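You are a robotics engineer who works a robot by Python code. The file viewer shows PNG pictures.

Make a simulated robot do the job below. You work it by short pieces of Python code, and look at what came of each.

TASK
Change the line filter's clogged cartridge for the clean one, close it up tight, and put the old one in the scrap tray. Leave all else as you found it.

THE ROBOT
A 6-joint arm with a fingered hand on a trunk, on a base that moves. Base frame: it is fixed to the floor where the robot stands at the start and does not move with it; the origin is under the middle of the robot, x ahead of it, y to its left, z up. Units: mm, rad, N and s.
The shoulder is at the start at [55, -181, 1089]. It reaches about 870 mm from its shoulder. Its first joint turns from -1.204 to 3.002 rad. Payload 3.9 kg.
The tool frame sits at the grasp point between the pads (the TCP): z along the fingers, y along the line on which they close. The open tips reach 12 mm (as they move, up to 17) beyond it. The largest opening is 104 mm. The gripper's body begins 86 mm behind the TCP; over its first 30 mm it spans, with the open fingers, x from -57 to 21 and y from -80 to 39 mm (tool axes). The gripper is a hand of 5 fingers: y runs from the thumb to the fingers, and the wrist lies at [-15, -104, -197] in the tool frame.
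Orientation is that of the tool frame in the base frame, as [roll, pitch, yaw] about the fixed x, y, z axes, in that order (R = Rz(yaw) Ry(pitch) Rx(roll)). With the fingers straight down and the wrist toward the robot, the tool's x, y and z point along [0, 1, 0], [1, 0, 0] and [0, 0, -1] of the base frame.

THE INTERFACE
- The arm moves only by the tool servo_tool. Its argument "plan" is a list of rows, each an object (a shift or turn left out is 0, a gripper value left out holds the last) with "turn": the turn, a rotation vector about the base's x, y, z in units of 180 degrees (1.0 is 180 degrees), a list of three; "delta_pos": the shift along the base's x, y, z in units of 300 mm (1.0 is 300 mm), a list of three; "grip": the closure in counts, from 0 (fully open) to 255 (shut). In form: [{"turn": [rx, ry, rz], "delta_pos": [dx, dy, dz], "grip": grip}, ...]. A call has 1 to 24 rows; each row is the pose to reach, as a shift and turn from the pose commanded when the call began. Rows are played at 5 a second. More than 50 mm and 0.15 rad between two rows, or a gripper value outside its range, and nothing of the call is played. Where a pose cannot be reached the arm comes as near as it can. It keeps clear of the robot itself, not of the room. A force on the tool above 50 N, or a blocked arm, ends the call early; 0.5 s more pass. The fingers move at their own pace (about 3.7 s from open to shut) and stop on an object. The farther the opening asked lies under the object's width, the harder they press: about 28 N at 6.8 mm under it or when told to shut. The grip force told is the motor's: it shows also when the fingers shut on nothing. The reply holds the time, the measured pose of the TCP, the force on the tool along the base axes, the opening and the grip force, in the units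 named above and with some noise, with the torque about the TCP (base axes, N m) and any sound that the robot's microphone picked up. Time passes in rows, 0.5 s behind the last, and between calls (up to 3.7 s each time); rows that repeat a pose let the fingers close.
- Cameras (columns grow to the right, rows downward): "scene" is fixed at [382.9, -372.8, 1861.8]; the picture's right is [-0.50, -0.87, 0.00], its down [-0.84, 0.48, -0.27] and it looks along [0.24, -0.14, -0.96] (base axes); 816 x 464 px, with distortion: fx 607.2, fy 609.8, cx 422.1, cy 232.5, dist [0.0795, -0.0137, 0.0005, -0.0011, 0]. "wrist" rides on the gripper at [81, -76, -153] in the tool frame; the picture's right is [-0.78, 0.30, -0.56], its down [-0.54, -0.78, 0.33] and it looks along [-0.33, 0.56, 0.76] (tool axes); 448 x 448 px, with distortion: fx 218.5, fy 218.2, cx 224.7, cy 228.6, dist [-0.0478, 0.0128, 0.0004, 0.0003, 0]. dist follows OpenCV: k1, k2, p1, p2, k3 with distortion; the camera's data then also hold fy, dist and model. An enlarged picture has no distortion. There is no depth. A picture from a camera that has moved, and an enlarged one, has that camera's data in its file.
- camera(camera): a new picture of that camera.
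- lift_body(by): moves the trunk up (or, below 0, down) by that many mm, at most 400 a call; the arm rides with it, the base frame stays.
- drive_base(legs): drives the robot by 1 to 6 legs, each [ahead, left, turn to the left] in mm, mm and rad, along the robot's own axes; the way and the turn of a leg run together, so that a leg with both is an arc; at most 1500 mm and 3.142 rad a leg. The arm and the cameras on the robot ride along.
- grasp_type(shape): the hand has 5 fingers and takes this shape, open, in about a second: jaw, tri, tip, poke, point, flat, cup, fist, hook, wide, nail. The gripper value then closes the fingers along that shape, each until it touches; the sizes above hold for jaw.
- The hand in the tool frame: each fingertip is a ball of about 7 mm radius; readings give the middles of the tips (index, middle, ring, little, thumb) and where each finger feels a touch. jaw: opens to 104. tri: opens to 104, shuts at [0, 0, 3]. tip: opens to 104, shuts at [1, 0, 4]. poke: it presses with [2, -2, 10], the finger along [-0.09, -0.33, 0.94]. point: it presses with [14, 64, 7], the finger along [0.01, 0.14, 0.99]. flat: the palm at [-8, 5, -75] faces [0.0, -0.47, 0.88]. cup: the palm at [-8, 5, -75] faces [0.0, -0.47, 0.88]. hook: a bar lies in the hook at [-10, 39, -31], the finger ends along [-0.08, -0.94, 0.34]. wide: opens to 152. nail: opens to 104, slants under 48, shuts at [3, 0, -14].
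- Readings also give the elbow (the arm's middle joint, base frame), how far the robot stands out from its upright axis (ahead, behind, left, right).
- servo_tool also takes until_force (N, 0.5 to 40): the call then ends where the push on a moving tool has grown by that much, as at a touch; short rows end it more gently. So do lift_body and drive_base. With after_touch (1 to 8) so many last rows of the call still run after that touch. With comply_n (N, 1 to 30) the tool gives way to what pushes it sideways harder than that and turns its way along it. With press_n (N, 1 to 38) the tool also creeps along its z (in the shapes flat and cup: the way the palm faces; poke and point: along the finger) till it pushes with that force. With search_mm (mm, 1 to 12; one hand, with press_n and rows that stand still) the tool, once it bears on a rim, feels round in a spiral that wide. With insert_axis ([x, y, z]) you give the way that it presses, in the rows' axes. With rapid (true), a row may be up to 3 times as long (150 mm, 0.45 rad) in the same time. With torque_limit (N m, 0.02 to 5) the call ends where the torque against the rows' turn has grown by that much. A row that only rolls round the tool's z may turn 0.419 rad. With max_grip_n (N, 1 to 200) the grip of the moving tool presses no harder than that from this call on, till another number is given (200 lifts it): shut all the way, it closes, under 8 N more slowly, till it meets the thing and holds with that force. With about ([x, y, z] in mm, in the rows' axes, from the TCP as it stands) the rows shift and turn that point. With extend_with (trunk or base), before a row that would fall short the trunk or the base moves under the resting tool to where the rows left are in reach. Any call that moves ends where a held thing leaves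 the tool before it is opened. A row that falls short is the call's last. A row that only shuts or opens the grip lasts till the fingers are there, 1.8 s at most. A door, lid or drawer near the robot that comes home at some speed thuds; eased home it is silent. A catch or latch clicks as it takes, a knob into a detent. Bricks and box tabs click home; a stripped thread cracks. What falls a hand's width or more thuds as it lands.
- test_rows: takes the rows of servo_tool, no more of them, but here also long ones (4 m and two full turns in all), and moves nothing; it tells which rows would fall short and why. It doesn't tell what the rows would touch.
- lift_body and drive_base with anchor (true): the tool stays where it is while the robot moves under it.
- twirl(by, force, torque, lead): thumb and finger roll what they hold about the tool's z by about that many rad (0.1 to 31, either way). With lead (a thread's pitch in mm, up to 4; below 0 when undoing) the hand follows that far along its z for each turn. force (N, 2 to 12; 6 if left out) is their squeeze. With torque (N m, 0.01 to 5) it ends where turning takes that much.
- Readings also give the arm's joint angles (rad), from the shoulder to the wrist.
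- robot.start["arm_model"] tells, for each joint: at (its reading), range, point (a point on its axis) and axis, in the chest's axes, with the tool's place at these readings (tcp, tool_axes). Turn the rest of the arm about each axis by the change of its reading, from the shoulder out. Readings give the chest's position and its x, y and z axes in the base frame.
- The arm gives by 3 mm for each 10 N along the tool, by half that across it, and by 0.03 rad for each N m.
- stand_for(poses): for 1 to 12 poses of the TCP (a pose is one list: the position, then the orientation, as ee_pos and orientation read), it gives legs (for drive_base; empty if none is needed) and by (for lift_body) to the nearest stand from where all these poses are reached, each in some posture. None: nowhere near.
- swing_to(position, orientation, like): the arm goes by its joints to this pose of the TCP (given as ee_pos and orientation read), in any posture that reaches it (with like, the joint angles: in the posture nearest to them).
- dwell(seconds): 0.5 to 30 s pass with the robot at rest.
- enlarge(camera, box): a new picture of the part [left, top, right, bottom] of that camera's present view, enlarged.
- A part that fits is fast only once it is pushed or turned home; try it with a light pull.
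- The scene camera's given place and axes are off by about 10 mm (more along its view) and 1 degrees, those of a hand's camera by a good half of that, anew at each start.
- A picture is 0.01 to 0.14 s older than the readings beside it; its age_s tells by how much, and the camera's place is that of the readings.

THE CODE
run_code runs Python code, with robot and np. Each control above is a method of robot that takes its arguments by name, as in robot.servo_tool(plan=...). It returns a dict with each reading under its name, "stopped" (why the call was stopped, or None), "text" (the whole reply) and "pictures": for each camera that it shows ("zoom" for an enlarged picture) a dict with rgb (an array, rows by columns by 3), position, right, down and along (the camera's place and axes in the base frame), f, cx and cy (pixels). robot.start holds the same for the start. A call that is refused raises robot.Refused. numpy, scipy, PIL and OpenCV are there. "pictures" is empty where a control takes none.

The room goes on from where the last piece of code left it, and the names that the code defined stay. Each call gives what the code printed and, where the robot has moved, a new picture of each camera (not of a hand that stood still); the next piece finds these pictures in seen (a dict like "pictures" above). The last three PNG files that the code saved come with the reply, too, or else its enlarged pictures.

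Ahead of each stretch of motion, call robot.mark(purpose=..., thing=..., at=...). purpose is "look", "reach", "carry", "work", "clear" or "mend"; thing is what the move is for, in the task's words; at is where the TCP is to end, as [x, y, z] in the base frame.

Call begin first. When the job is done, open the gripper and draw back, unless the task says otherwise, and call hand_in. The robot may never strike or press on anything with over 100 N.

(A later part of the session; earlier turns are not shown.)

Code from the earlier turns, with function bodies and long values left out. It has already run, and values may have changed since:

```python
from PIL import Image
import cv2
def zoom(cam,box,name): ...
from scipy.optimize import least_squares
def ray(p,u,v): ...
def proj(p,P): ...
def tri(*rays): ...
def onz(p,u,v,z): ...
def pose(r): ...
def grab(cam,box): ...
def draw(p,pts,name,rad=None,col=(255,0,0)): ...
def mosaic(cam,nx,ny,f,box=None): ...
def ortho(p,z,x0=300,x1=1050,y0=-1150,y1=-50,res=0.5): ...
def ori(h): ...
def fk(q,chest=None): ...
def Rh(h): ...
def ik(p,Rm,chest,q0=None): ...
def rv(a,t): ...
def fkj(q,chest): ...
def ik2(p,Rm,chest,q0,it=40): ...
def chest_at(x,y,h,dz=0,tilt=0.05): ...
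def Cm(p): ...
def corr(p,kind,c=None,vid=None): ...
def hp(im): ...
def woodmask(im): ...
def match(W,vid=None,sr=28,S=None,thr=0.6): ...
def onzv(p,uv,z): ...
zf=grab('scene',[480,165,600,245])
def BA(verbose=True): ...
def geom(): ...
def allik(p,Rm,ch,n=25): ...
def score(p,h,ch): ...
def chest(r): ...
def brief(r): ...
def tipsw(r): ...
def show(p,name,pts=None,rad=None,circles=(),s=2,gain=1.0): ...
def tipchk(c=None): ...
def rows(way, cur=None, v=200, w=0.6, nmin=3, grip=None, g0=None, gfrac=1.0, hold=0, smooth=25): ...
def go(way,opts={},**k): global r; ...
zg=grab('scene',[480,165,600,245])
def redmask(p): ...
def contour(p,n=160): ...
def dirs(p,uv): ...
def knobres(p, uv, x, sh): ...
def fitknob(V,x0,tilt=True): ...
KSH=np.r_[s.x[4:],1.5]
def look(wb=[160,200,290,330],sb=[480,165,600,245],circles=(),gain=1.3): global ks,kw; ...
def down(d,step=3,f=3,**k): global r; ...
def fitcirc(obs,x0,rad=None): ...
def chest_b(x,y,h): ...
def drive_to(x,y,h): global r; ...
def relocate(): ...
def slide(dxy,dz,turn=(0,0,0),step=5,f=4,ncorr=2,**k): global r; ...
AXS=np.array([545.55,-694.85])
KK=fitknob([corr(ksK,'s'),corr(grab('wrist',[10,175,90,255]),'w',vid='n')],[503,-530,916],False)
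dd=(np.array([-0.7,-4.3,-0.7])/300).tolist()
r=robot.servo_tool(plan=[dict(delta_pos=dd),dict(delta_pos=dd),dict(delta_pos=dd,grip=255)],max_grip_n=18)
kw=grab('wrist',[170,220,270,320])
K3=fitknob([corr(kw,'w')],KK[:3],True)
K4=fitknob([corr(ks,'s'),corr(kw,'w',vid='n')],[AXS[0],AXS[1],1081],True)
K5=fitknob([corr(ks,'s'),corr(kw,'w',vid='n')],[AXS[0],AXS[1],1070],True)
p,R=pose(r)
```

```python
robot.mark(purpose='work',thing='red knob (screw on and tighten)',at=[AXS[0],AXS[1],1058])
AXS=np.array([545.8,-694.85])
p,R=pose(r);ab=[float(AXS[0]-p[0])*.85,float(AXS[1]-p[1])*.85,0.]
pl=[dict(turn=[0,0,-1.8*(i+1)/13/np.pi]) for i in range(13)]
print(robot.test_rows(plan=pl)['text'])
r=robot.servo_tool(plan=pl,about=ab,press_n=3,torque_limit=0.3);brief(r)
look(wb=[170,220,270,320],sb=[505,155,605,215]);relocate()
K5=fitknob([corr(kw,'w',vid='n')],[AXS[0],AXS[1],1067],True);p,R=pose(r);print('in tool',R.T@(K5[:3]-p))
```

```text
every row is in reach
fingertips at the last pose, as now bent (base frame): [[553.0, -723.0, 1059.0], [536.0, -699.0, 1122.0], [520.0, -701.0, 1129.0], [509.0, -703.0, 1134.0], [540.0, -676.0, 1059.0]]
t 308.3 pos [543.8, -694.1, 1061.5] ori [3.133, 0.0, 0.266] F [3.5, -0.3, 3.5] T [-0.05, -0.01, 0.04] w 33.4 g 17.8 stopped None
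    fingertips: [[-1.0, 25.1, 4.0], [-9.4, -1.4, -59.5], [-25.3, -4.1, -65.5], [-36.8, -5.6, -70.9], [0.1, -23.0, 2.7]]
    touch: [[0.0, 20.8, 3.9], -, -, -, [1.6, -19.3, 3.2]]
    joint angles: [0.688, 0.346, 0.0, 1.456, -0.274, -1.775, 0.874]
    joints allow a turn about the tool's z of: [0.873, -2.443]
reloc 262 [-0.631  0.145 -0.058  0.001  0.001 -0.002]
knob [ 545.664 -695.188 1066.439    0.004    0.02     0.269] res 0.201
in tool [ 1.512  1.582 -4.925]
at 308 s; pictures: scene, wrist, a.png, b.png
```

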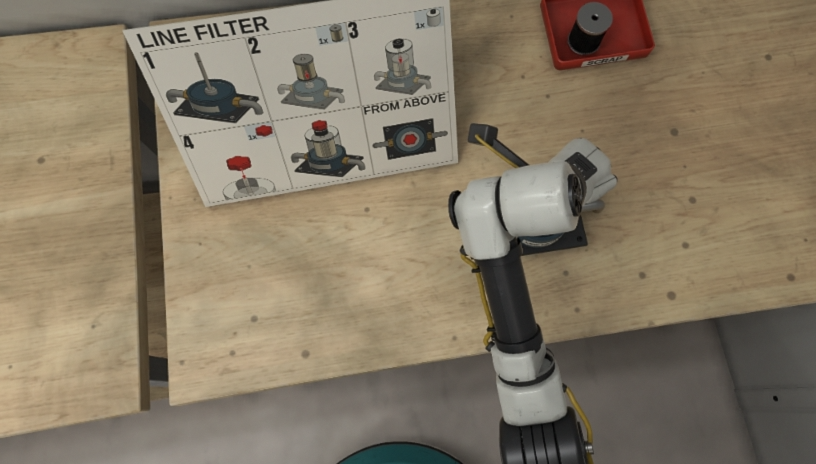

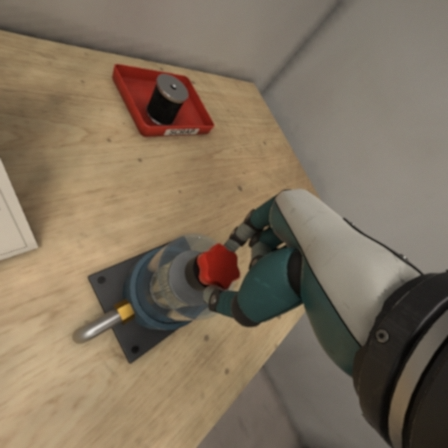

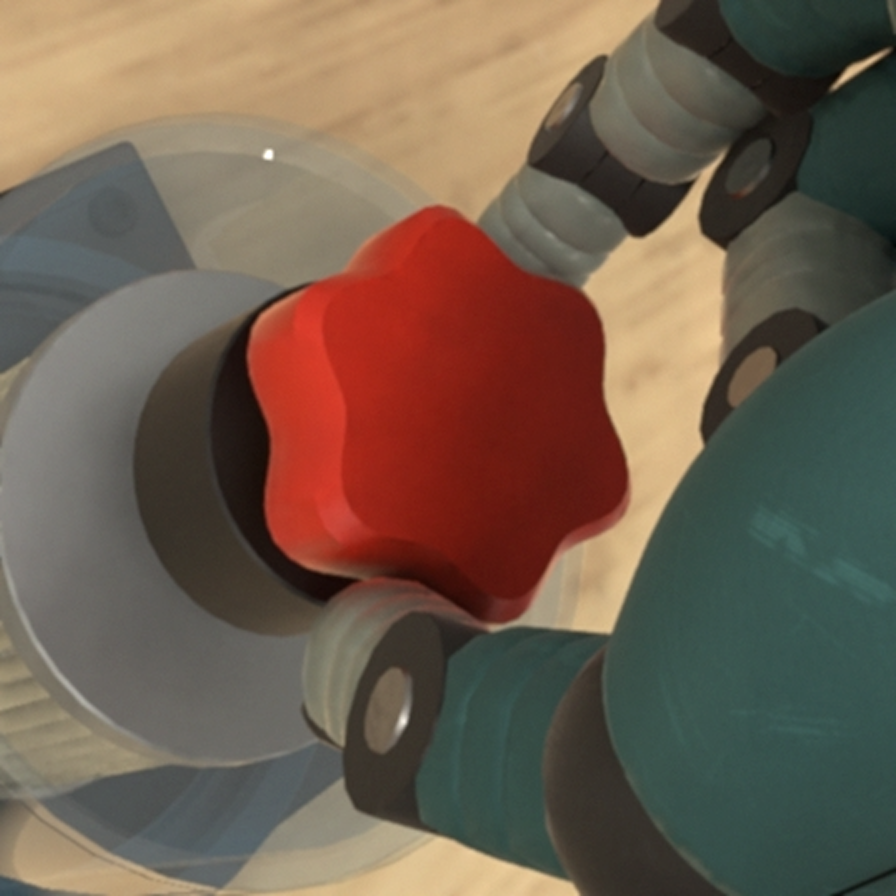

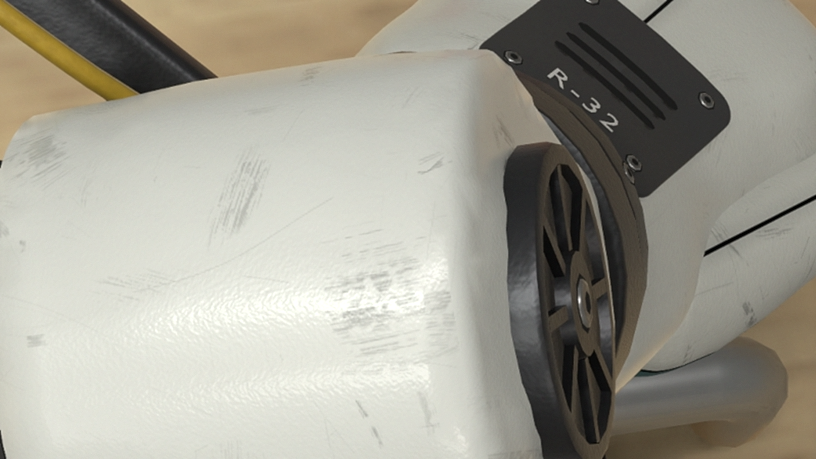

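```python
EASE=np.cumsum([.45,.85,1,1,1,1,.85,.45]);EASE/=EASE[-1]
EB=np.cumsum([.5,.9,1,1,1,.9,.5]);EB/=EB[-1]
def line(tag): print(tag,r['time'],r['ee_pos'],r['orientation'],'F',r['ft_force'],'T',r['torque'],'w',r['width'],r['grasp_force'],r['stopped'],[l for l in r['text'].split('\n') if l.startswith(('sound','heard','touch'))])
def head(): return r['orientation'][2]-np.pi/2
def back(to=0.62,shift=(0,0,0),force=14):
    global r
    a=to-head();pl=[dict(grip=130)]
    sh=(np.array(shift)/300).tolist()
    if np.any(shift): pl.append(dict(delta_pos=sh))
    pl+=[dict(delta_pos=sh,turn=[0,0,a*e/np.pi]) for e in EB]
    pl+=[dict(pl[-1]),dict(pl[-1],grip=255)]
    r=robot.servo_tool(plan=pl,max_grip_n=force);line('back')
turned=1.8
def stroke(a=1.95,tl=0.25,**k):
    global r,turned
    h=head();r=robot.servo_tool(plan=[dict(turn=[0,0,-a*e/np.pi]) for e in EASE],torque_limit=tl,**k);turned+=h-head();line('turn %.2f'%turned)
def knob(rel=True):
    global kw,ks
    kw=grab('wrist',[170,220,270,320]);ks=grab('scene',[505,155,605,215])
    if rel: relocate()
    V=[corr(kw,'w',vid='n' if rel else None)]+([corr(ks,'s')] if head()>0.2 else [])
    show(kw,'a.png',gain=1.3,s=1);show(ks,'b.png',gain=1.3,s=1)
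    return fitknob(V,[AXS[0],AXS[1],1065],True)
back(shift=(2.2,-0.7,1.6));knob()
stroke(press_n=2)
if r['stopped'] is None:
    back();stroke(press_n=2)
if r['stopped'] is None:
    back();knob()
```

```text
back 313.5 [546.1, -695.5, 1061.4] [3.128, 0.001, 2.19] F [1.8, 0.2, -0.3] T [-0.01, 0.0, -0.07] w 34.6 13.9 None ['touch: [[0.6, 20.0, 3.8], -, -, -, [0.0, -19.0, 2.0]]']
reloc 270 [ 0.183 -0.369 -0.173  0.001  0.    -0.   ]
knob [ 545.93  -694.983 1066.263   -0.009   -0.01     0.286] res 0.238
turn 3.75 315.6 [545.5, -695.4, 1062.5] [3.135, -0.003, 0.24] F [5.6, -1.8, 0.9] T [-0.07, -0.02, 0.02] w 34.3 14.1 None ['touch: [[1.5, 20.2, 4.4], -, -, -, [1.8, -19.0, 3.0]]']
back 320.3 [545.2, -694.1, 1060.2] [3.128, -0.002, 2.196] F [2.0, 0.7, -0.8] T [0.01, -0.02, 0.03] w 32.6 13.9 None ['touch: [[-0.1, 20.2, 4.8], -, -, -, [0.4, -19.9, 2.5]]']
turn 5.70 322.3 [547.0, -695.9, 1059.5] [3.131, -0.004, 0.249] F [4.2, -2.2, 2.4] T [-0.05, -0.04, 0.05] w 32.4 13.4 None ['touch: [[0.1, 20.1, 4.8], -, -, -, [2.0, -19.2, 3.1]]']
back 327.5 [544.2, -692.6, 1058.1] [3.13, -0.002, 2.186] F [-0.9, 0.8, -0.9] T [0.0, 0.01, 0.03] w 34.2 14.1 None ['touch: [[-1.1, 19.5, 3.7], -, -, -, [-0.8, -20.6, 3.3]]']
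reloc 263 [ 0.154  1.134 -0.284  0.001  0.001 -0.001]
knob [ 545.878 -694.491 1066.319   -0.052    0.009    0.524] res 0.269
at 328 s; pictures: scene, wrist, a.png, b.png
```

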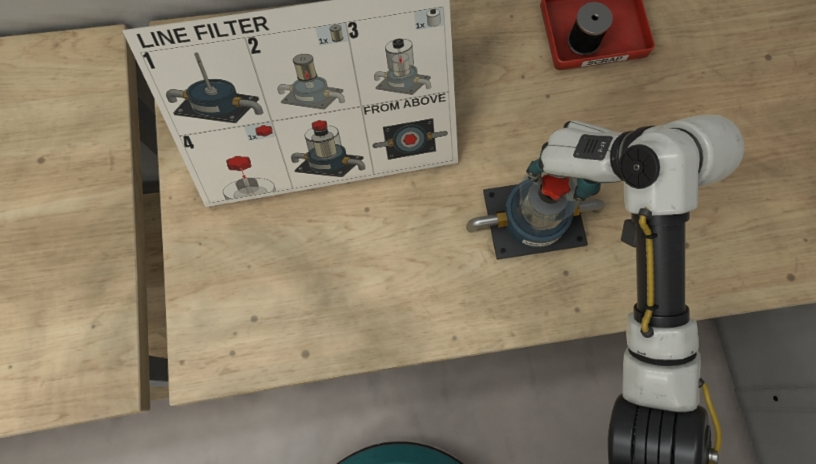

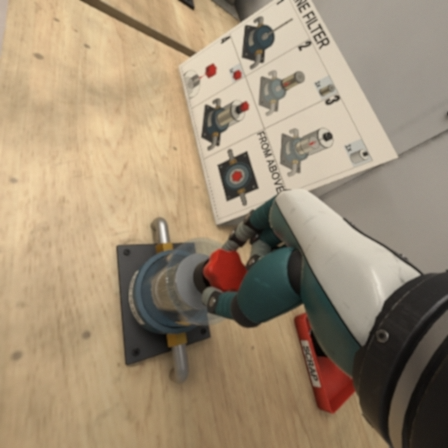

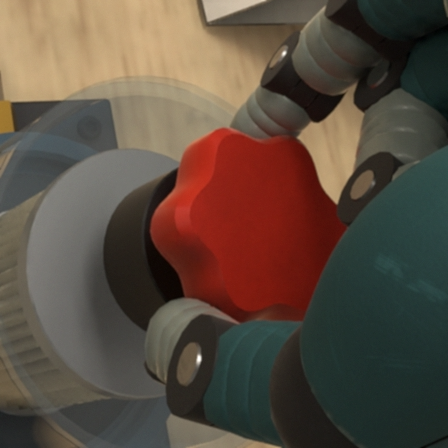

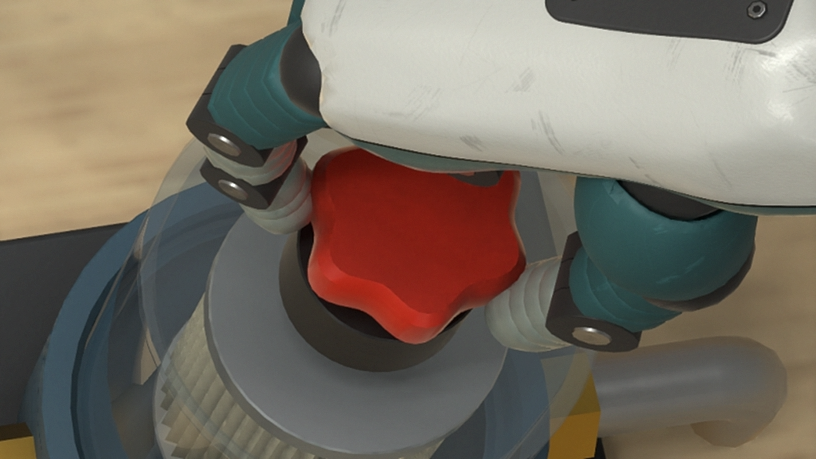

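```python
def knobz(p,plot=None):
    s=corr(p,'s');u=contour(s,300);c=proj(s,[AXS[0],AXS[1],1058])[0];u=u[u[:,1]>c[1]-0.25*21*s['f']/880]
    best=min((least_squares(lambda x:knobres(s,u,np.r_[545.95,-694.97,x[0],0,0,x[1]],KSH+[x[2],0,0,0]),[1064,ph,0],loss='cauchy',f_scale=.2) for ph in (0,.35,.7)),key=lambda a:a.cost)
    print('z,lobe,dr',best.x,np.median(np.abs(best.fun)).round(3));return best.x
knobz(zf);knobz(zg);knobz(ks);cur=grab('scene',[480,165,600,245]);knobz(cur)
Image.fromarray(np.hstack([cv2.resize(np.clip(p['rgb'][20:240,380:600]*1.4,0,255).astype(np.uint8),None,fx=2.5,fy=2.5,interpolation=cv2.INTER_CUBIC) for p in (zf,zg,cur)])).save('a.png')
fitknob([corr(kw,'w',vid='n'),corr(ks,'s')],[AXS[0],AXS[1],1065],False)
```

```text
z,lobe,dr [1062.945    0.156    0.254] 0.186
z,lobe,dr [1063.798   -0.033    0.142] 0.191
z,lobe,dr [1065.621    0.561   -0.267] 0.163
z,lobe,dr [1065.612    0.557   -0.252] 0.203
knob [ 545.856 -694.867 1066.074   -0.       0.       0.536] res 0.256
at 328 s; pictures: a.png
```

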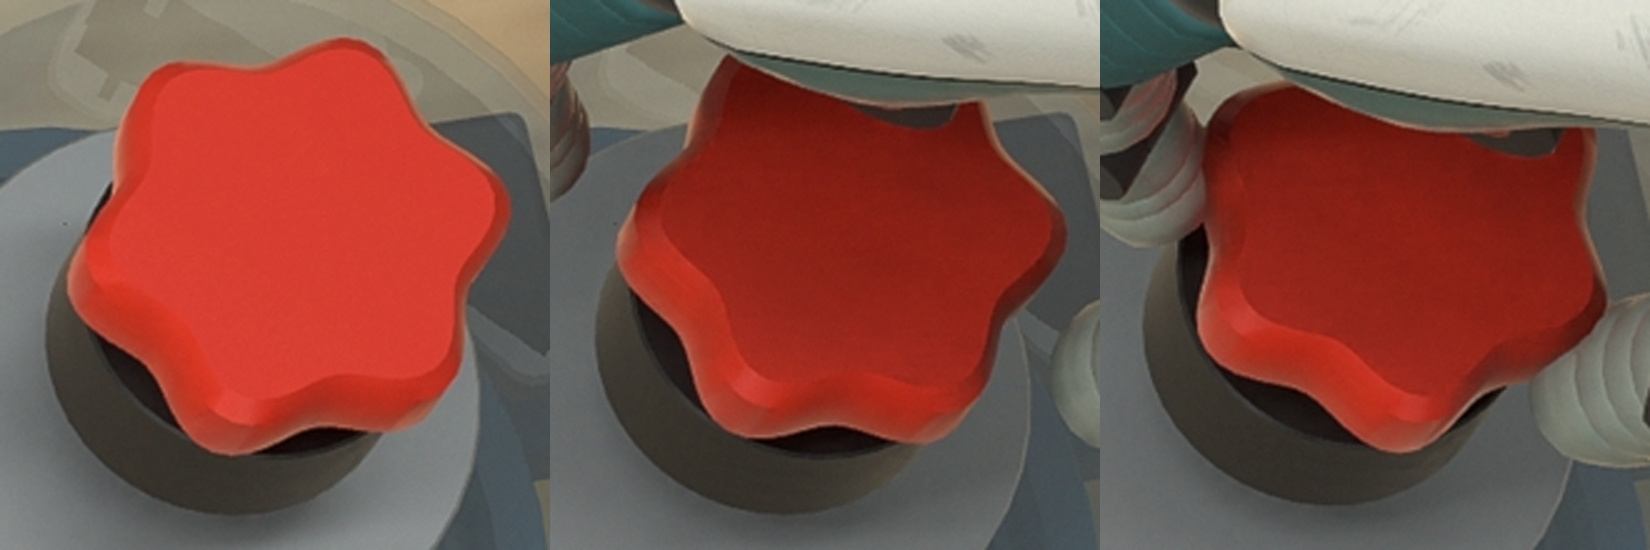

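```python
for i in range(7):
    stroke()
    if r['stopped'] is not None: break
    back(shift=(1.0,-0.8,1.2) if i==0 else (0,0,0))
    if r['stopped'] is not None: break
    knobz(grab('scene',[505,155,605,215]))
knob()
```

```text
turn 7.65 329.6 [548.3, -694.9, 1057.5] [3.128, -0.006, 0.232] F [6.7, 0.2, 1.4] T [-0.06, -0.03, 0.02] w 33.7 13.9 None ['touch: [[0.6, 20.3, 4.0], -, -, -, [-0.4, -19.6, 3.5]]']
back 334.6 [546.6, -694.7, 1059.9] [3.133, -0.001, 2.193] F [0.4, 2.0, -0.9] T [0.03, -0.01, 0.02] w 35.6 14.0 None ['touch: [[0.0, 20.7, 3.5], -, -, -, [-0.8, -20.0, 3.1]]']
z,lobe,dr [1065.141   -0.369   -0.238] 0.242
turn 9.60 336.6 [546.1, -695.9, 1060.7] [3.131, 0.0, 0.242] F [3.8, -1.4, -0.3] T [-0.04, -0.02, 0.04] w 33.1 14.0 None ['touch: [[0.7, 19.5, 4.7], -, -, -, [0.6, -20.4, 2.7]]']
back 341.8 [545.2, -694.5, 1060.5] [3.13, 0.002, 2.192] F [2.9, 0.4, -0.1] T [0.01, -0.04, -0.02] w 31.7 14.1 None ['touch: [[0.1, 20.0, 3.5], -, -, -, [-0.7, -19.7, 3.2]]']
z,lobe,dr [1064.814    0.851   -0.129] 0.201
turn 11.55 343.8 [547.6, -696.0, 1060.4] [3.124, -0.002, 0.241] F [5.6, -2.7, -0.3] T [-0.03, -0.03, 0.01] w 31.6 14.3 None ['touch: [[0.6, 19.6, 3.7], -, -, -, [0.9, -20.2, 3.2]]']
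back 348.4 [544.7, -693.6, 1058.5] [3.128, 0.001, 2.189] F [-0.4, 1.0, 0.2] T [0.01, 0.0, 0.03] w 34.5 14.0 None ['touch: [[0.1, 20.0, 4.2], -, -, -, [-0.3, -20.3, 3.7]]']
z,lobe,dr [1064.586    0.985   -0.134] 0.184
turn 13.50 350.5 [547.4, -695.8, 1059.0] [3.133, 0.001, 0.241] F [6.8, -0.7, 0.7] T [-0.02, -0.02, 0.03] w 34.5 13.6 None ['touch: [[-0.4, 19.8, 4.3], -, -, -, [1.6, -18.6, 2.7]]']
back 355.2 [545.4, -694.2, 1059.5] [3.13, 0.0, 2.195] F [1.1, 2.2, -0.6] T [0.01, 0.01, 0.0] w 36.1 14.7 None ['touch: [[-1.8, 20.0, 4.3], -, -, -, [-1.7, -19.7, 2.7]]']
z,lobe,dr [1064.113    0.048   -0.185] 0.151
turn 15.46 357.4 [546.6, -694.2, 1059.6] [3.131, -0.005, 0.238] F [7.5, 0.4, -0.1] T [0.01, 0.0, 0.04] w 34.7 13.4 None ['touch: [[-0.2, 21.0, 4.4], -, -, -, [0.1, -19.1, 2.5]]']
back 362.2 [546.8, -694.7, 1058.7] [3.131, 0.004, 2.196] F [2.9, 0.7, -1.2] T [0.0, -0.04, 0.0] w 34.6 13.7 None ['touch: [[0.9, 20.2, 4.3], -, -, -, [0.5, -20.2, 2.7]]']
z,lobe,dr [1063.626    0.192   -0.223] 0.155
turn 17.42 364.3 [547.3, -697.0, 1059.3] [3.128, 0.002, 0.238] F [5.9, -2.3, -0.3] T [-0.05, -0.02, 0.05] w 34.6 13.7 None ['touch: [[0.7, 19.7, 3.5], -, -, -, [0.5, -20.3, 2.9]]']
back 369.0 [545.7, -694.1, 1058.9] [3.127, 0.001, 2.202] F [1.1, 0.4, 0.5] T [0.06, -0.01, 0.0] w 35.1 14.3 None ['touch: [[0.1, 20.2, 4.6], -, -, -, [0.1, -19.8, 2.9]]']
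z,lobe,dr [1063.345    0.36    -0.179] 0.111
turn 19.37 371.0 [547.1, -695.3, 1060.2] [3.131, 0.002, 0.247] F [6.3, -0.5, -1.7] T [-0.04, -0.03, 0.02] w 32.6 14.0 None ['touch: [[0.2, 18.9, 3.8], -, -, -, [2.0, -18.2, 2.3]]']
back 375.6 [545.4, -694.3, 1058.9] [3.129, -0.001, 2.193] F [1.2, 1.2, 1.2] T [-0.03, 0.0, 0.07] w 34.0 13.9 None ['touch: [[0.5, 20.2, 2.9], -, -, -, [0.6, -20.0, 2.2]]']
z,lobe,dr [1062.91     0.478   -0.249] 0.179
reloc 266 [ 0.091  0.909  0.684 -0.001  0.001  0.   ]
knob [ 545.978 -695.035 1063.024    0.001   -0.001    0.463] res 0.21
at 376 s; pictures: scene, wrist, a.png, b.png
```

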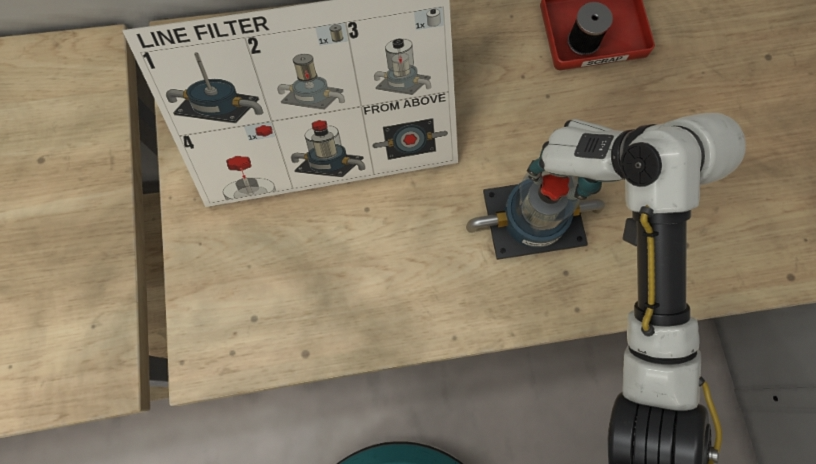

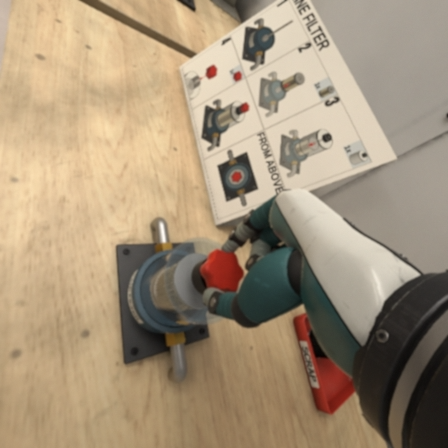

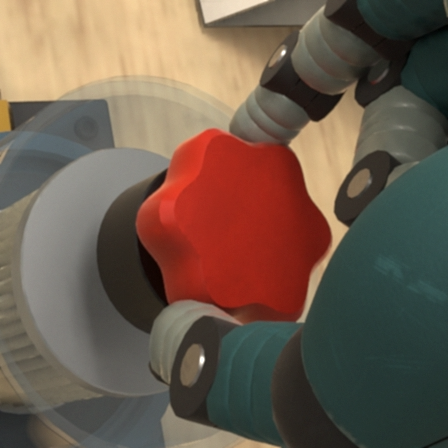

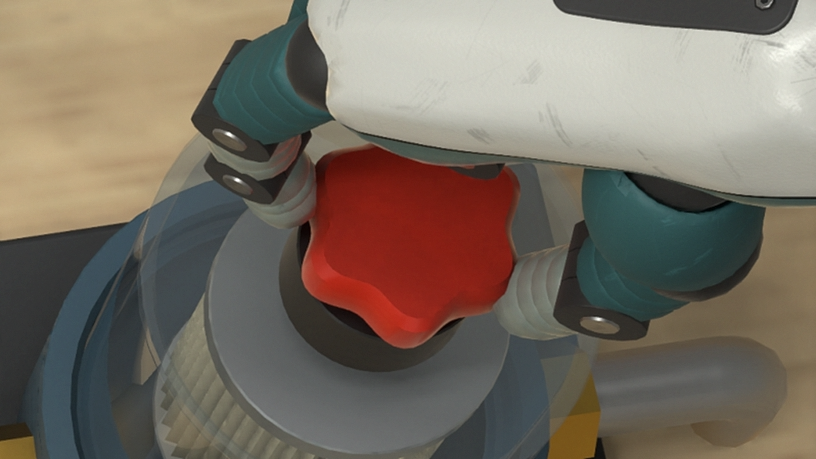

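```python
def slow(a,step,tl,**k):
    global r,turned
    n=int(np.ceil(a/step));h=head();r=robot.servo_tool(plan=[dict(turn=[0,0,-a*(i+1)/n/np.pi]) for i in range(n)],torque_limit=tl,**k);turned+=h-head();line('turn %.2f'%turned)
for i in range(3):
    slow(1.95,0.18,0.2)
    if r['stopped'] is not None or r['torque'][2]>0.15: break
    back(force=20);knobz(grab('scene',[505,155,605,215]))
brief(r);knob()
```

```text
turn 21.32 378.2 [546.3, -696.4, 1059.2] [3.136, -0.002, 0.246] F [5.8, -0.1, 0.3] T [-0.06, -0.04, 0.03] w 34.9 14.5 None ['touch: [[1.2, 20.8, 4.6], -, -, -, [1.8, -20.0, 2.1]]']
back 382.9 [545.9, -694.3, 1058.8] [3.128, 0.001, 2.185] F [1.4, 2.2, 0.0] T [0.02, -0.01, 0.02] w 33.4 19.5 None ['touch: [[1.9, 20.9, 4.3], -, -, -, [-0.4, -20.0, 3.4]]']
z,lobe,dr [1062.448    0.726   -0.347] 0.276
turn 23.26 385.5 [549.1, -695.1, 1058.8] [3.131, 0.001, 0.246] F [8.0, -0.6, -0.2] T [-0.05, -0.05, 0.01] w 30.6 19.5 None ['touch: [[-0.8, 19.6, 4.3], -, -, -, [0.2, -19.8, 3.4]]']
back 390.2 [547.1, -695.9, 1059.7] [3.13, 0.001, 2.177] F [1.7, -0.1, 0.0] T [0.0, 0.0, -0.06] w 33.7 20.0 None ['touch: [[2.6, 20.0, 4.4], -, -, -, [0.3, -20.1, 3.4]]']
z,lobe,dr [1062.105    0.803   -0.268] 0.245
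turn 25.20 392.8 [546.7, -695.9, 1059.4] [3.131, 0.0, 0.23] F [1.6, -2.6, -0.7] T [-0.08, -0.02, 0.02] w 32.8 19.9 None ['touch: [[1.5, 20.7, 4.2], -, -, -, [1.3, -19.3, 3.4]]']
back 397.2 [544.8, -695.5, 1058.1] [3.132, 0.001, 2.187] F [0.6, 1.3, 0.1] T [0.0, 0.04, 0.02] w 32.8 20.3 None ['touch: [[-0.1, 21.1, 3.9], -, -, -, [-0.3, -19.0, 3.0]]']
z,lobe,dr [1061.868   -0.146   -0.166] 0.198
t 397.2 pos [544.8, -695.5, 1058.1] ori [3.132, 0.001, 2.187] F [0.6, 1.3, 0.1] T [0.0, 0.04, 0.02] w 32.8 g 20.3 stopped None
    mean force: [0.28, 0.15, -0.23]
    fingertips: [[0.0, 24.6, 4.0], [-8.0, -3.0, -53.2], [-25.7, -7.0, -61.5], [-36.0, -7.9, -66.7], [0.7, -22.3, 3.2]]
    touch: [[-0.1, 21.1, 3.9], -, -, -, [-0.3, -19.0, 3.0]]
    joint angles: [0.782, 0.728, 0.0, 1.244, 1.121, -1.682, -0.84]
    joints allow a turn about the tool's z of: [3.142, -0.524]
reloc 268 [0.589 0.41  0.385 0.    0.001 0.   ]
knob [ 545.725 -694.92  1062.398    0.009    0.012   -0.153] res 0.234
at 397 s; pictures: scene, wrist, a.png, b.png
```

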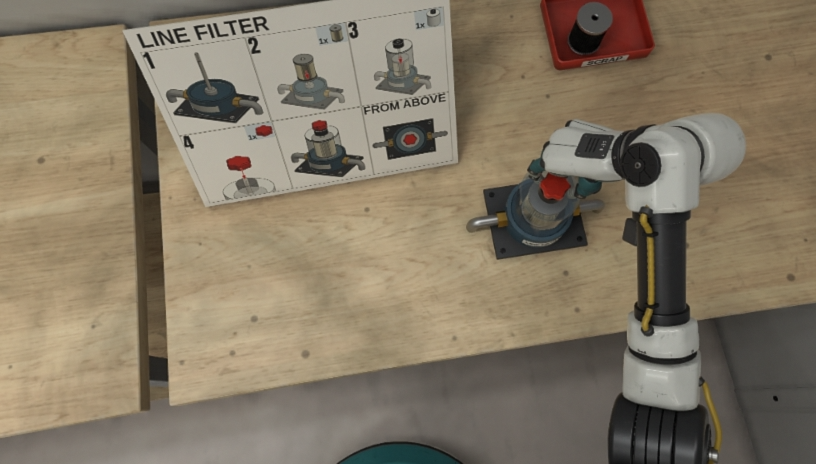

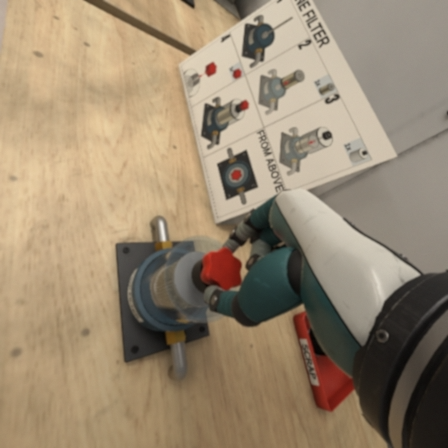

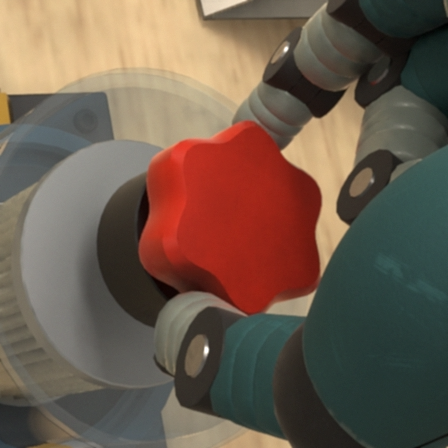

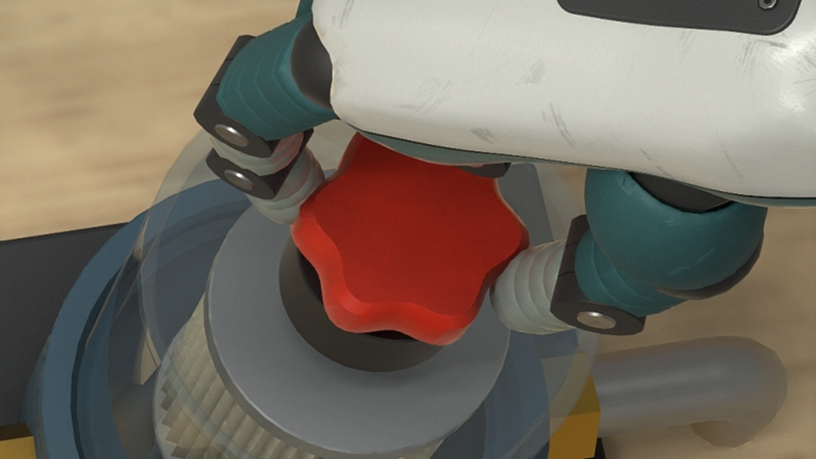

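```python
slow(1.95,0.11,0.2,max_grip_n=28);brief(r);knob()
```

```text
turn 26.02 399.8 [546.2, -694.3, 1059.2] [3.128, -0.002, 1.374] F [0.2, 2.1, -0.5] T [0.0, 0.0, 0.22] w 29.7 28.0 stopped in row 9: the torque grew by the amount asked; the commanded pose is now the measured one ['touch: [[-0.2, 21.2, 3.9], -, -, -, [-0.6, -17.8, 3.4]]']
t 399.8 pos [546.2, -694.3, 1059.2] ori [3.128, -0.002, 1.374] F [0.2, 2.1, -0.5] T [0.0, 0.0, 0.22] w 29.7 g 28.0 stopped stopped in row 9: the torque grew by the amount asked; the commanded pose is now the measured one
    fingertips: [[0.6, 24.9, 4.1], [-8.2, -1.9, -59.8], [-24.4, -4.2, -66.3], [-37.5, -6.9, -70.3], [-1.4, -23.3, 3.4]]
    touch: [[-0.2, 21.2, 3.9], -, -, -, [-0.6, -17.8, 3.4]]
    joint angles: [0.522, 0.709, 0.0, 1.637, 0.674, -1.478, 0.084]
    joints allow a turn about the tool's z of: [2.094, -1.396]
    stopped in row 9: the torque grew by the amount asked; the commanded pose is now the measured one
reloc 188 [-0.117 -0.241 -0.8    0.     0.003  0.   ]
knob [ 545.922 -694.848 1062.122   -0.015    0.02     0.158] res 0.129
at 400 s; pictures: scene, wrist, a.png, b.png
```

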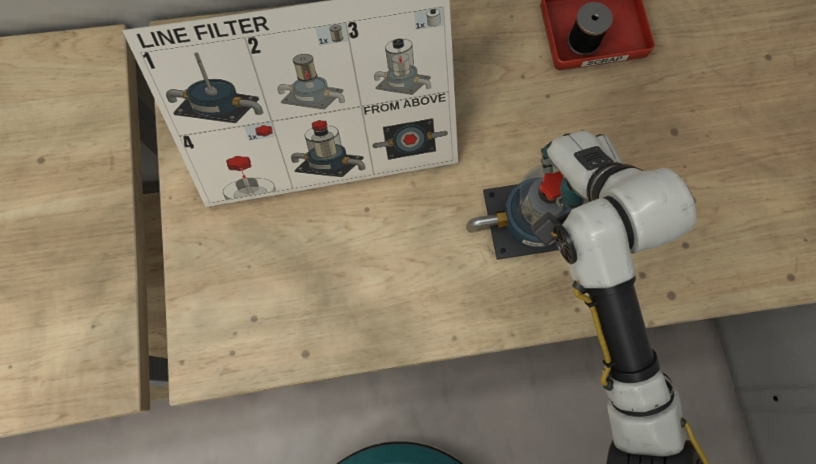

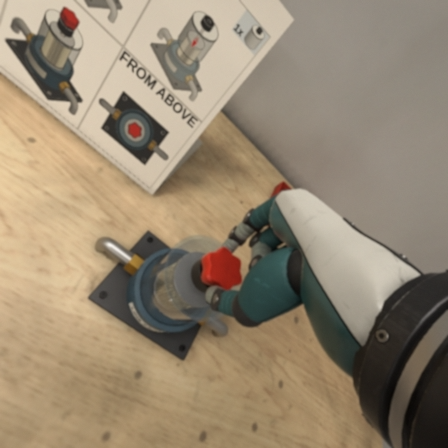

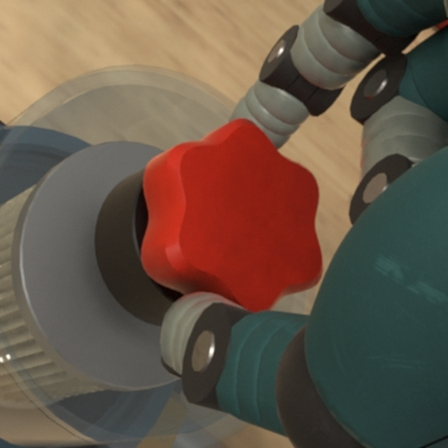

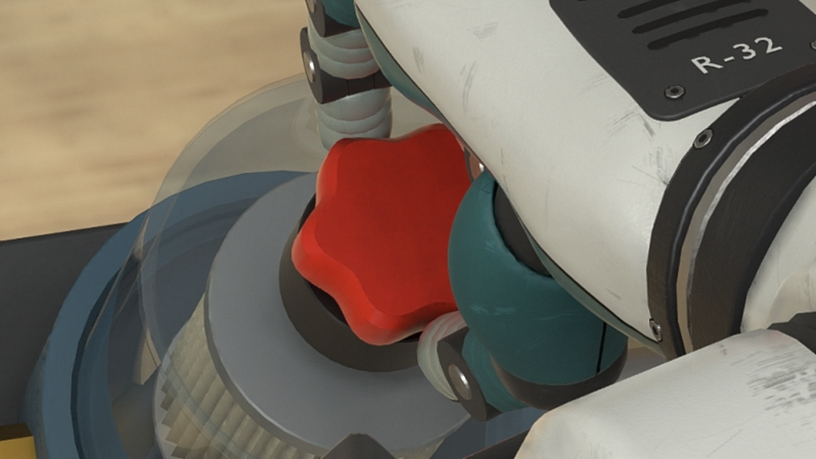

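```python
slow(0.45,0.035,0.35);brief(r);knob()
```

```text
turn 26.46 403.6 [546.5, -695.4, 1059.3] [3.124, -0.003, 0.934] F [1.8, 2.1, -0.5] T [0.03, -0.02, 0.49] w 29.4 27.9 None ['touch: [[-0.1, 21.2, 4.1], -, -, -, [-1.6, -18.7, 2.8]]']
t 403.6 pos [546.5, -695.4, 1059.3] ori [3.124, -0.003, 0.934] F [1.8, 2.1, -0.5] T [0.03, -0.02, 0.49] w 29.4 g 27.9 stopped None
    fingertips: [[0.7, 25.1, 4.3], [-8.2, -1.9, -59.8], [-24.4, -4.2, -66.3], [-37.5, -6.9, -70.3], [-2.8, -23.7, 2.2]]
    touch: [[-0.1, 21.2, 4.1], -, -, -, [-1.6, -18.7, 2.8]]
    joint angles: [0.541, 0.56, 0.0, 1.656, 0.264, -1.585, 0.436]
    joints allow a turn about the tool's z of: [1.92, -1.745]
reloc 183 [-0.507  0.512 -1.54  -0.001  0.     0.   ]
knob [ 546.068 -695.247 1061.271   -0.023    0.023    0.874] res 0.146
at 404 s; pictures: scene, wrist, a.png, b.png
```

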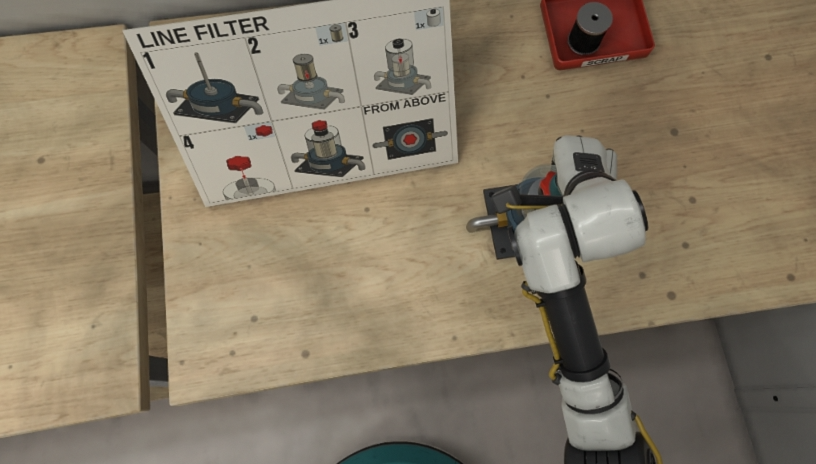

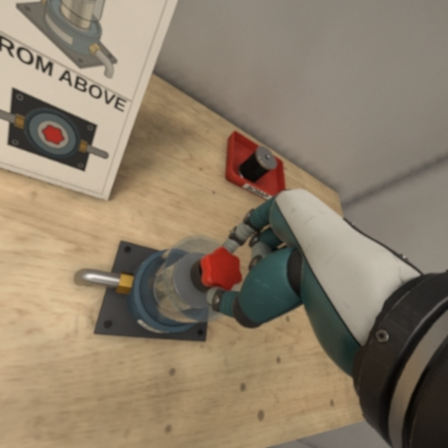

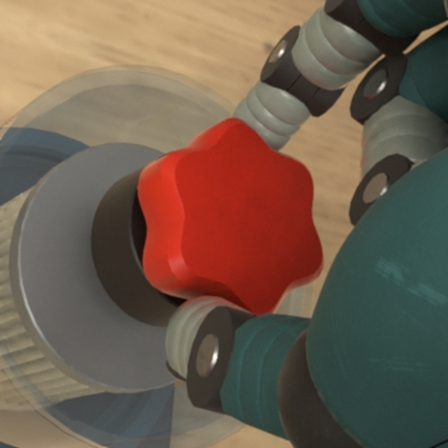

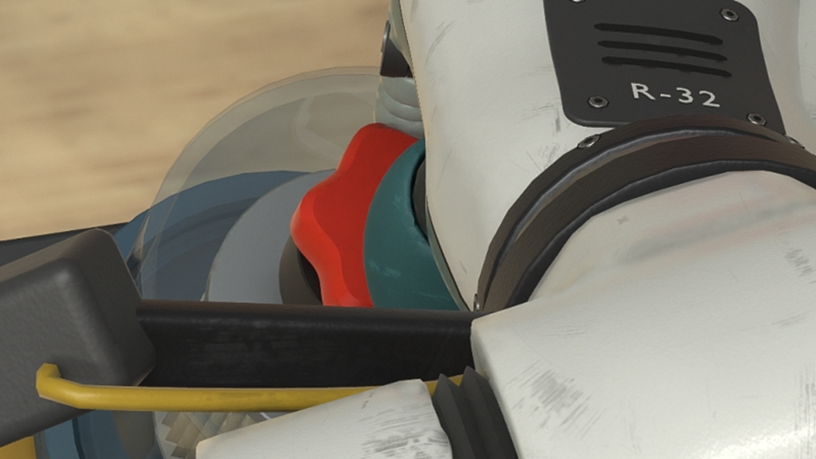

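```python
slow(0.38,0.035,0.2);brief(r);KE=knob()
```

```text
turn 26.85 406.9 [541.3, -698.0, 1058.4] [3.128, 0.008, 0.545] F [-5.1, -7.4, 0.5] T [-0.07, -0.01, 0.43] w 28.1 28.1 None ['touch: [[-1.9, 21.0, 4.2], -, -, -, [0.4, -17.7, 1.7]]']
t 406.9 pos [541.3, -698.0, 1058.4] ori [3.128, 0.008, 0.545] F [-5.1, -7.4, 0.5] T [-0.07, -0.01, 0.43] w 28.1 g 28.1 stopped None
    fingertips: [[-0.6, 23.7, 3.5], [-8.2, -1.9, -59.8], [-24.4, -4.2, -66.3], [-37.5, -6.9, -70.3], [-1.0, -22.2, 1.7]]
    touch: [[-1.9, 21.0, 4.2], -, -, -, [0.4, -17.7, 1.7]]
    joint angles: [0.616, 0.419, 0.0, 1.564, -0.087, -1.698, 0.681]
    joints allow a turn about the tool's z of: [1.571, -2.094]
reloc 213 [ 0.754  0.897  0.272  0.002  0.001 -0.001]
knob [ 546.019 -695.656 1061.025   -0.009    0.042    0.71 ] res 0.185
at 407 s; pictures: scene, wrist, a.png, b.png
```

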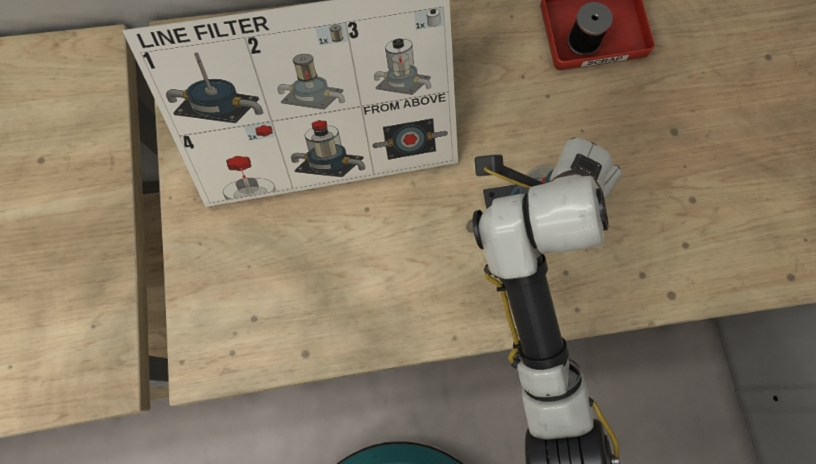

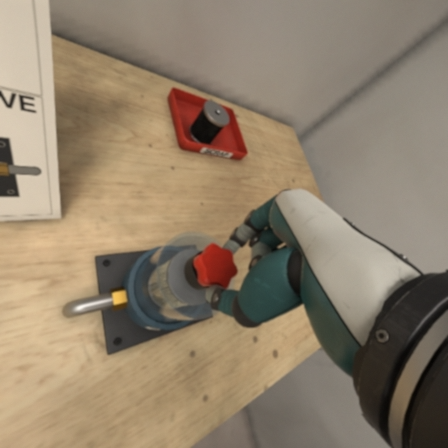

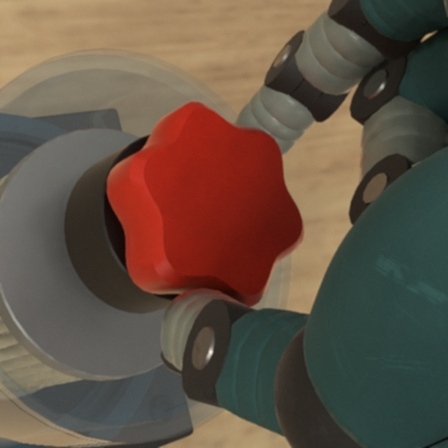

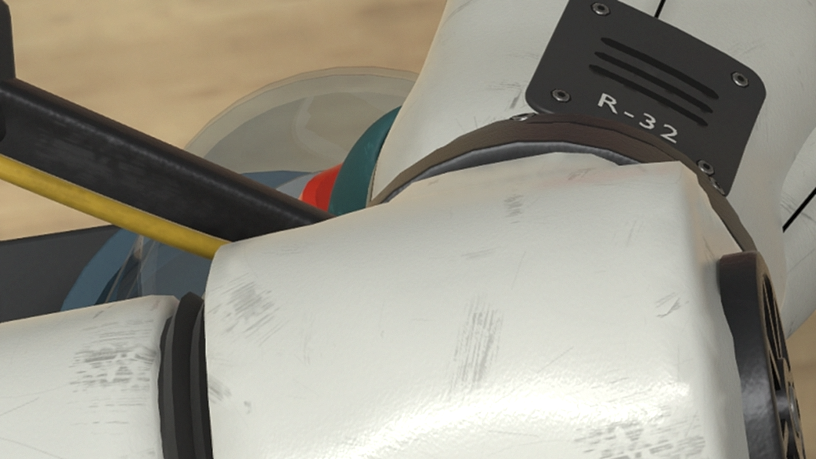

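```python
robot.mark(purpose='clear',thing='red knob of the line filter',at=[400,-690,1170])
r=robot.servo_tool(plan=[dict(grip=100)]);brief(r)
p,R=pose(r)
go([([p[0],p[1],1115],None),([400,-690,1170],Rh(-0.4))],v=170,smooth=25,grip=0)
f1=grab('scene',[480,165,600,245]);knobz(f1);knobz(zf)
Image.fromarray(np.vstack([np.clip(p['rgb']*1.3,0,255).astype(np.uint8) for p in (zf,f1)])).save('a.png')
wv=robot.camera(camera='wrist')['pictures']['wrist'];u=proj(corr(wv,'w'),[AXS[0],AXS[1],990])[0].astype(int)
f2=grab('wrist',[int(u[0]-60),int(u[1]-60),int(u[0]+60),int(u[1]+60)]);show(f2,'b.png',gain=1.3)
f3=grab('scene',[520,0,680,90]);show(f3,'c.png',s=1,gain=1.3)
```

```text
t 409.1 pos [542.7, -696.6, 1059.0] ori [3.129, 0.009, 0.544] F [-0.8, -0.5, 0.6] T [-0.01, 0.0, -0.01] w 62.8 g 0.1 stopped None
    mean force: [-3.57, -1.47, -0.01]
    fingertips: [[0.3, 39.2, 4.1], [-8.2, -4.2, -47.8], [-24.8, -6.5, -56.3], [-37.2, -8.3, -62.1], [-0.4, -40.5, 2.9]]
    joint angles: [0.616, 0.422, 0.0, 1.562, -0.082, -1.698, 0.682]
    joints allow a turn about the tool's z of: [1.222, -2.094]
9 rows
t 411.6 pos [447.2, -688.9, 1153.1] ori [3.138, -0.006, 0.959] F [0.6, 0.1, 0.0] T [-0.02, -0.01, -0.02] w 94.9 g 0.2 stopped None
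    fingertips: [[0.4, 55.1, 2.9], [-7.2, -4.3, -47.1], [-25.5, -6.7, -55.4], [-37.2, -8.3, -62.1], [-0.2, -58.4, 1.3]]
    joint angles: [0.157, 1.37, 0.0, 2.101, 0.935, -1.431, 0.974]
    out of reach, approached as far as the arm can: row 7 (row 7: the arm can't take that pose from this posture; short by 21.0 mm and 0.087 rad)
    joints allow a turn about the tool's z of: [0.349, 0.0]
z,lobe,dr [1062.143    0.756   -0.072] 0.237
z,lobe,dr [1062.945    0.156    0.254] 0.186
at 413 s; pictures: scene, wrist, a.png, b.png, c.png
```

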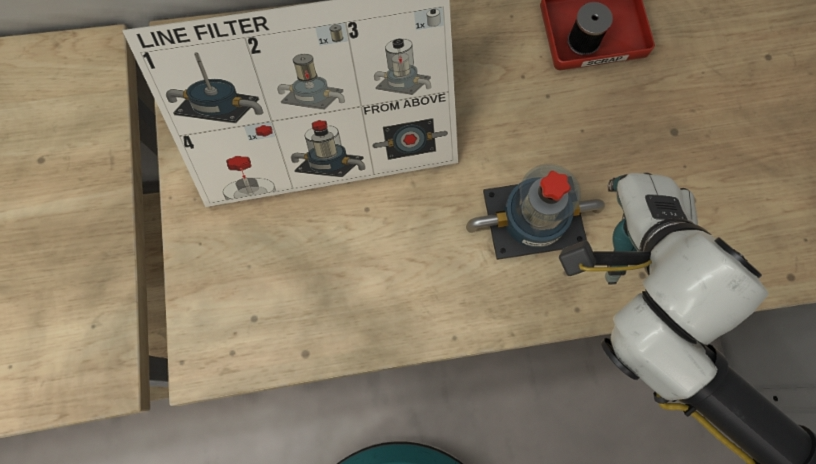

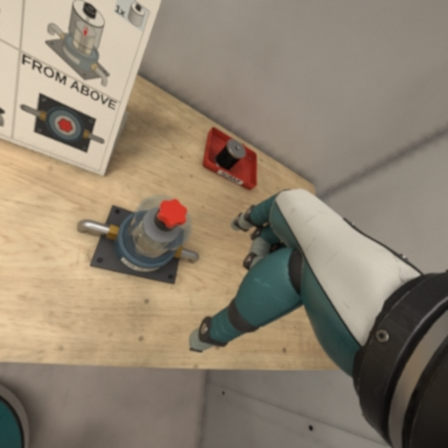

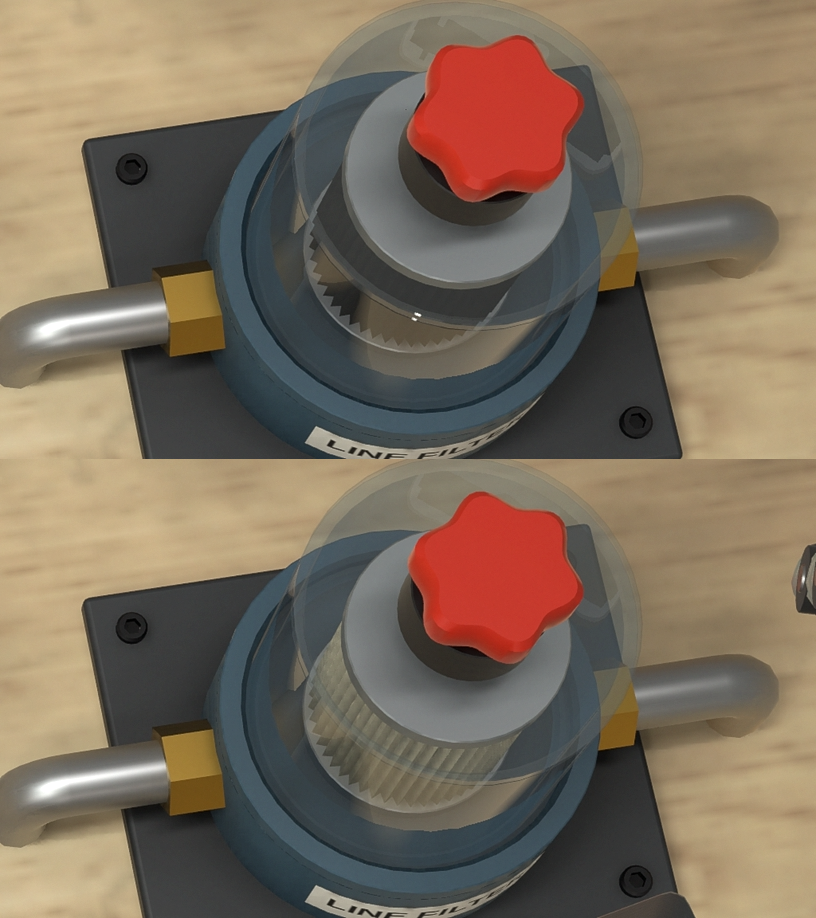

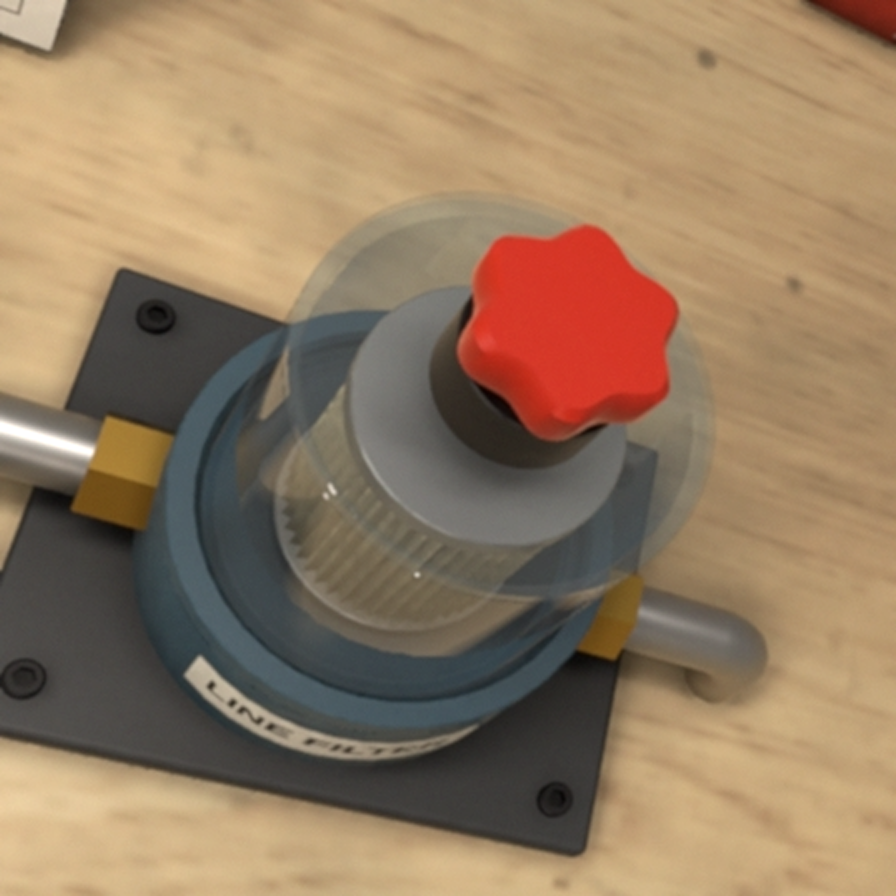

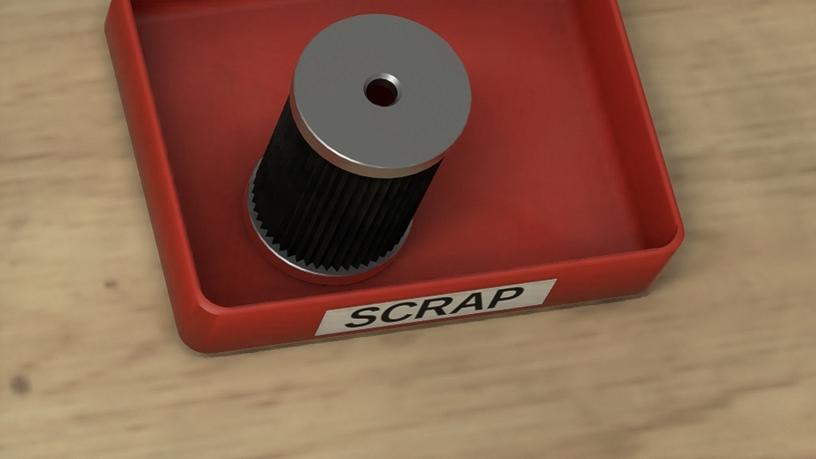

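Request:
hand_in()

```text
Handed in.
```

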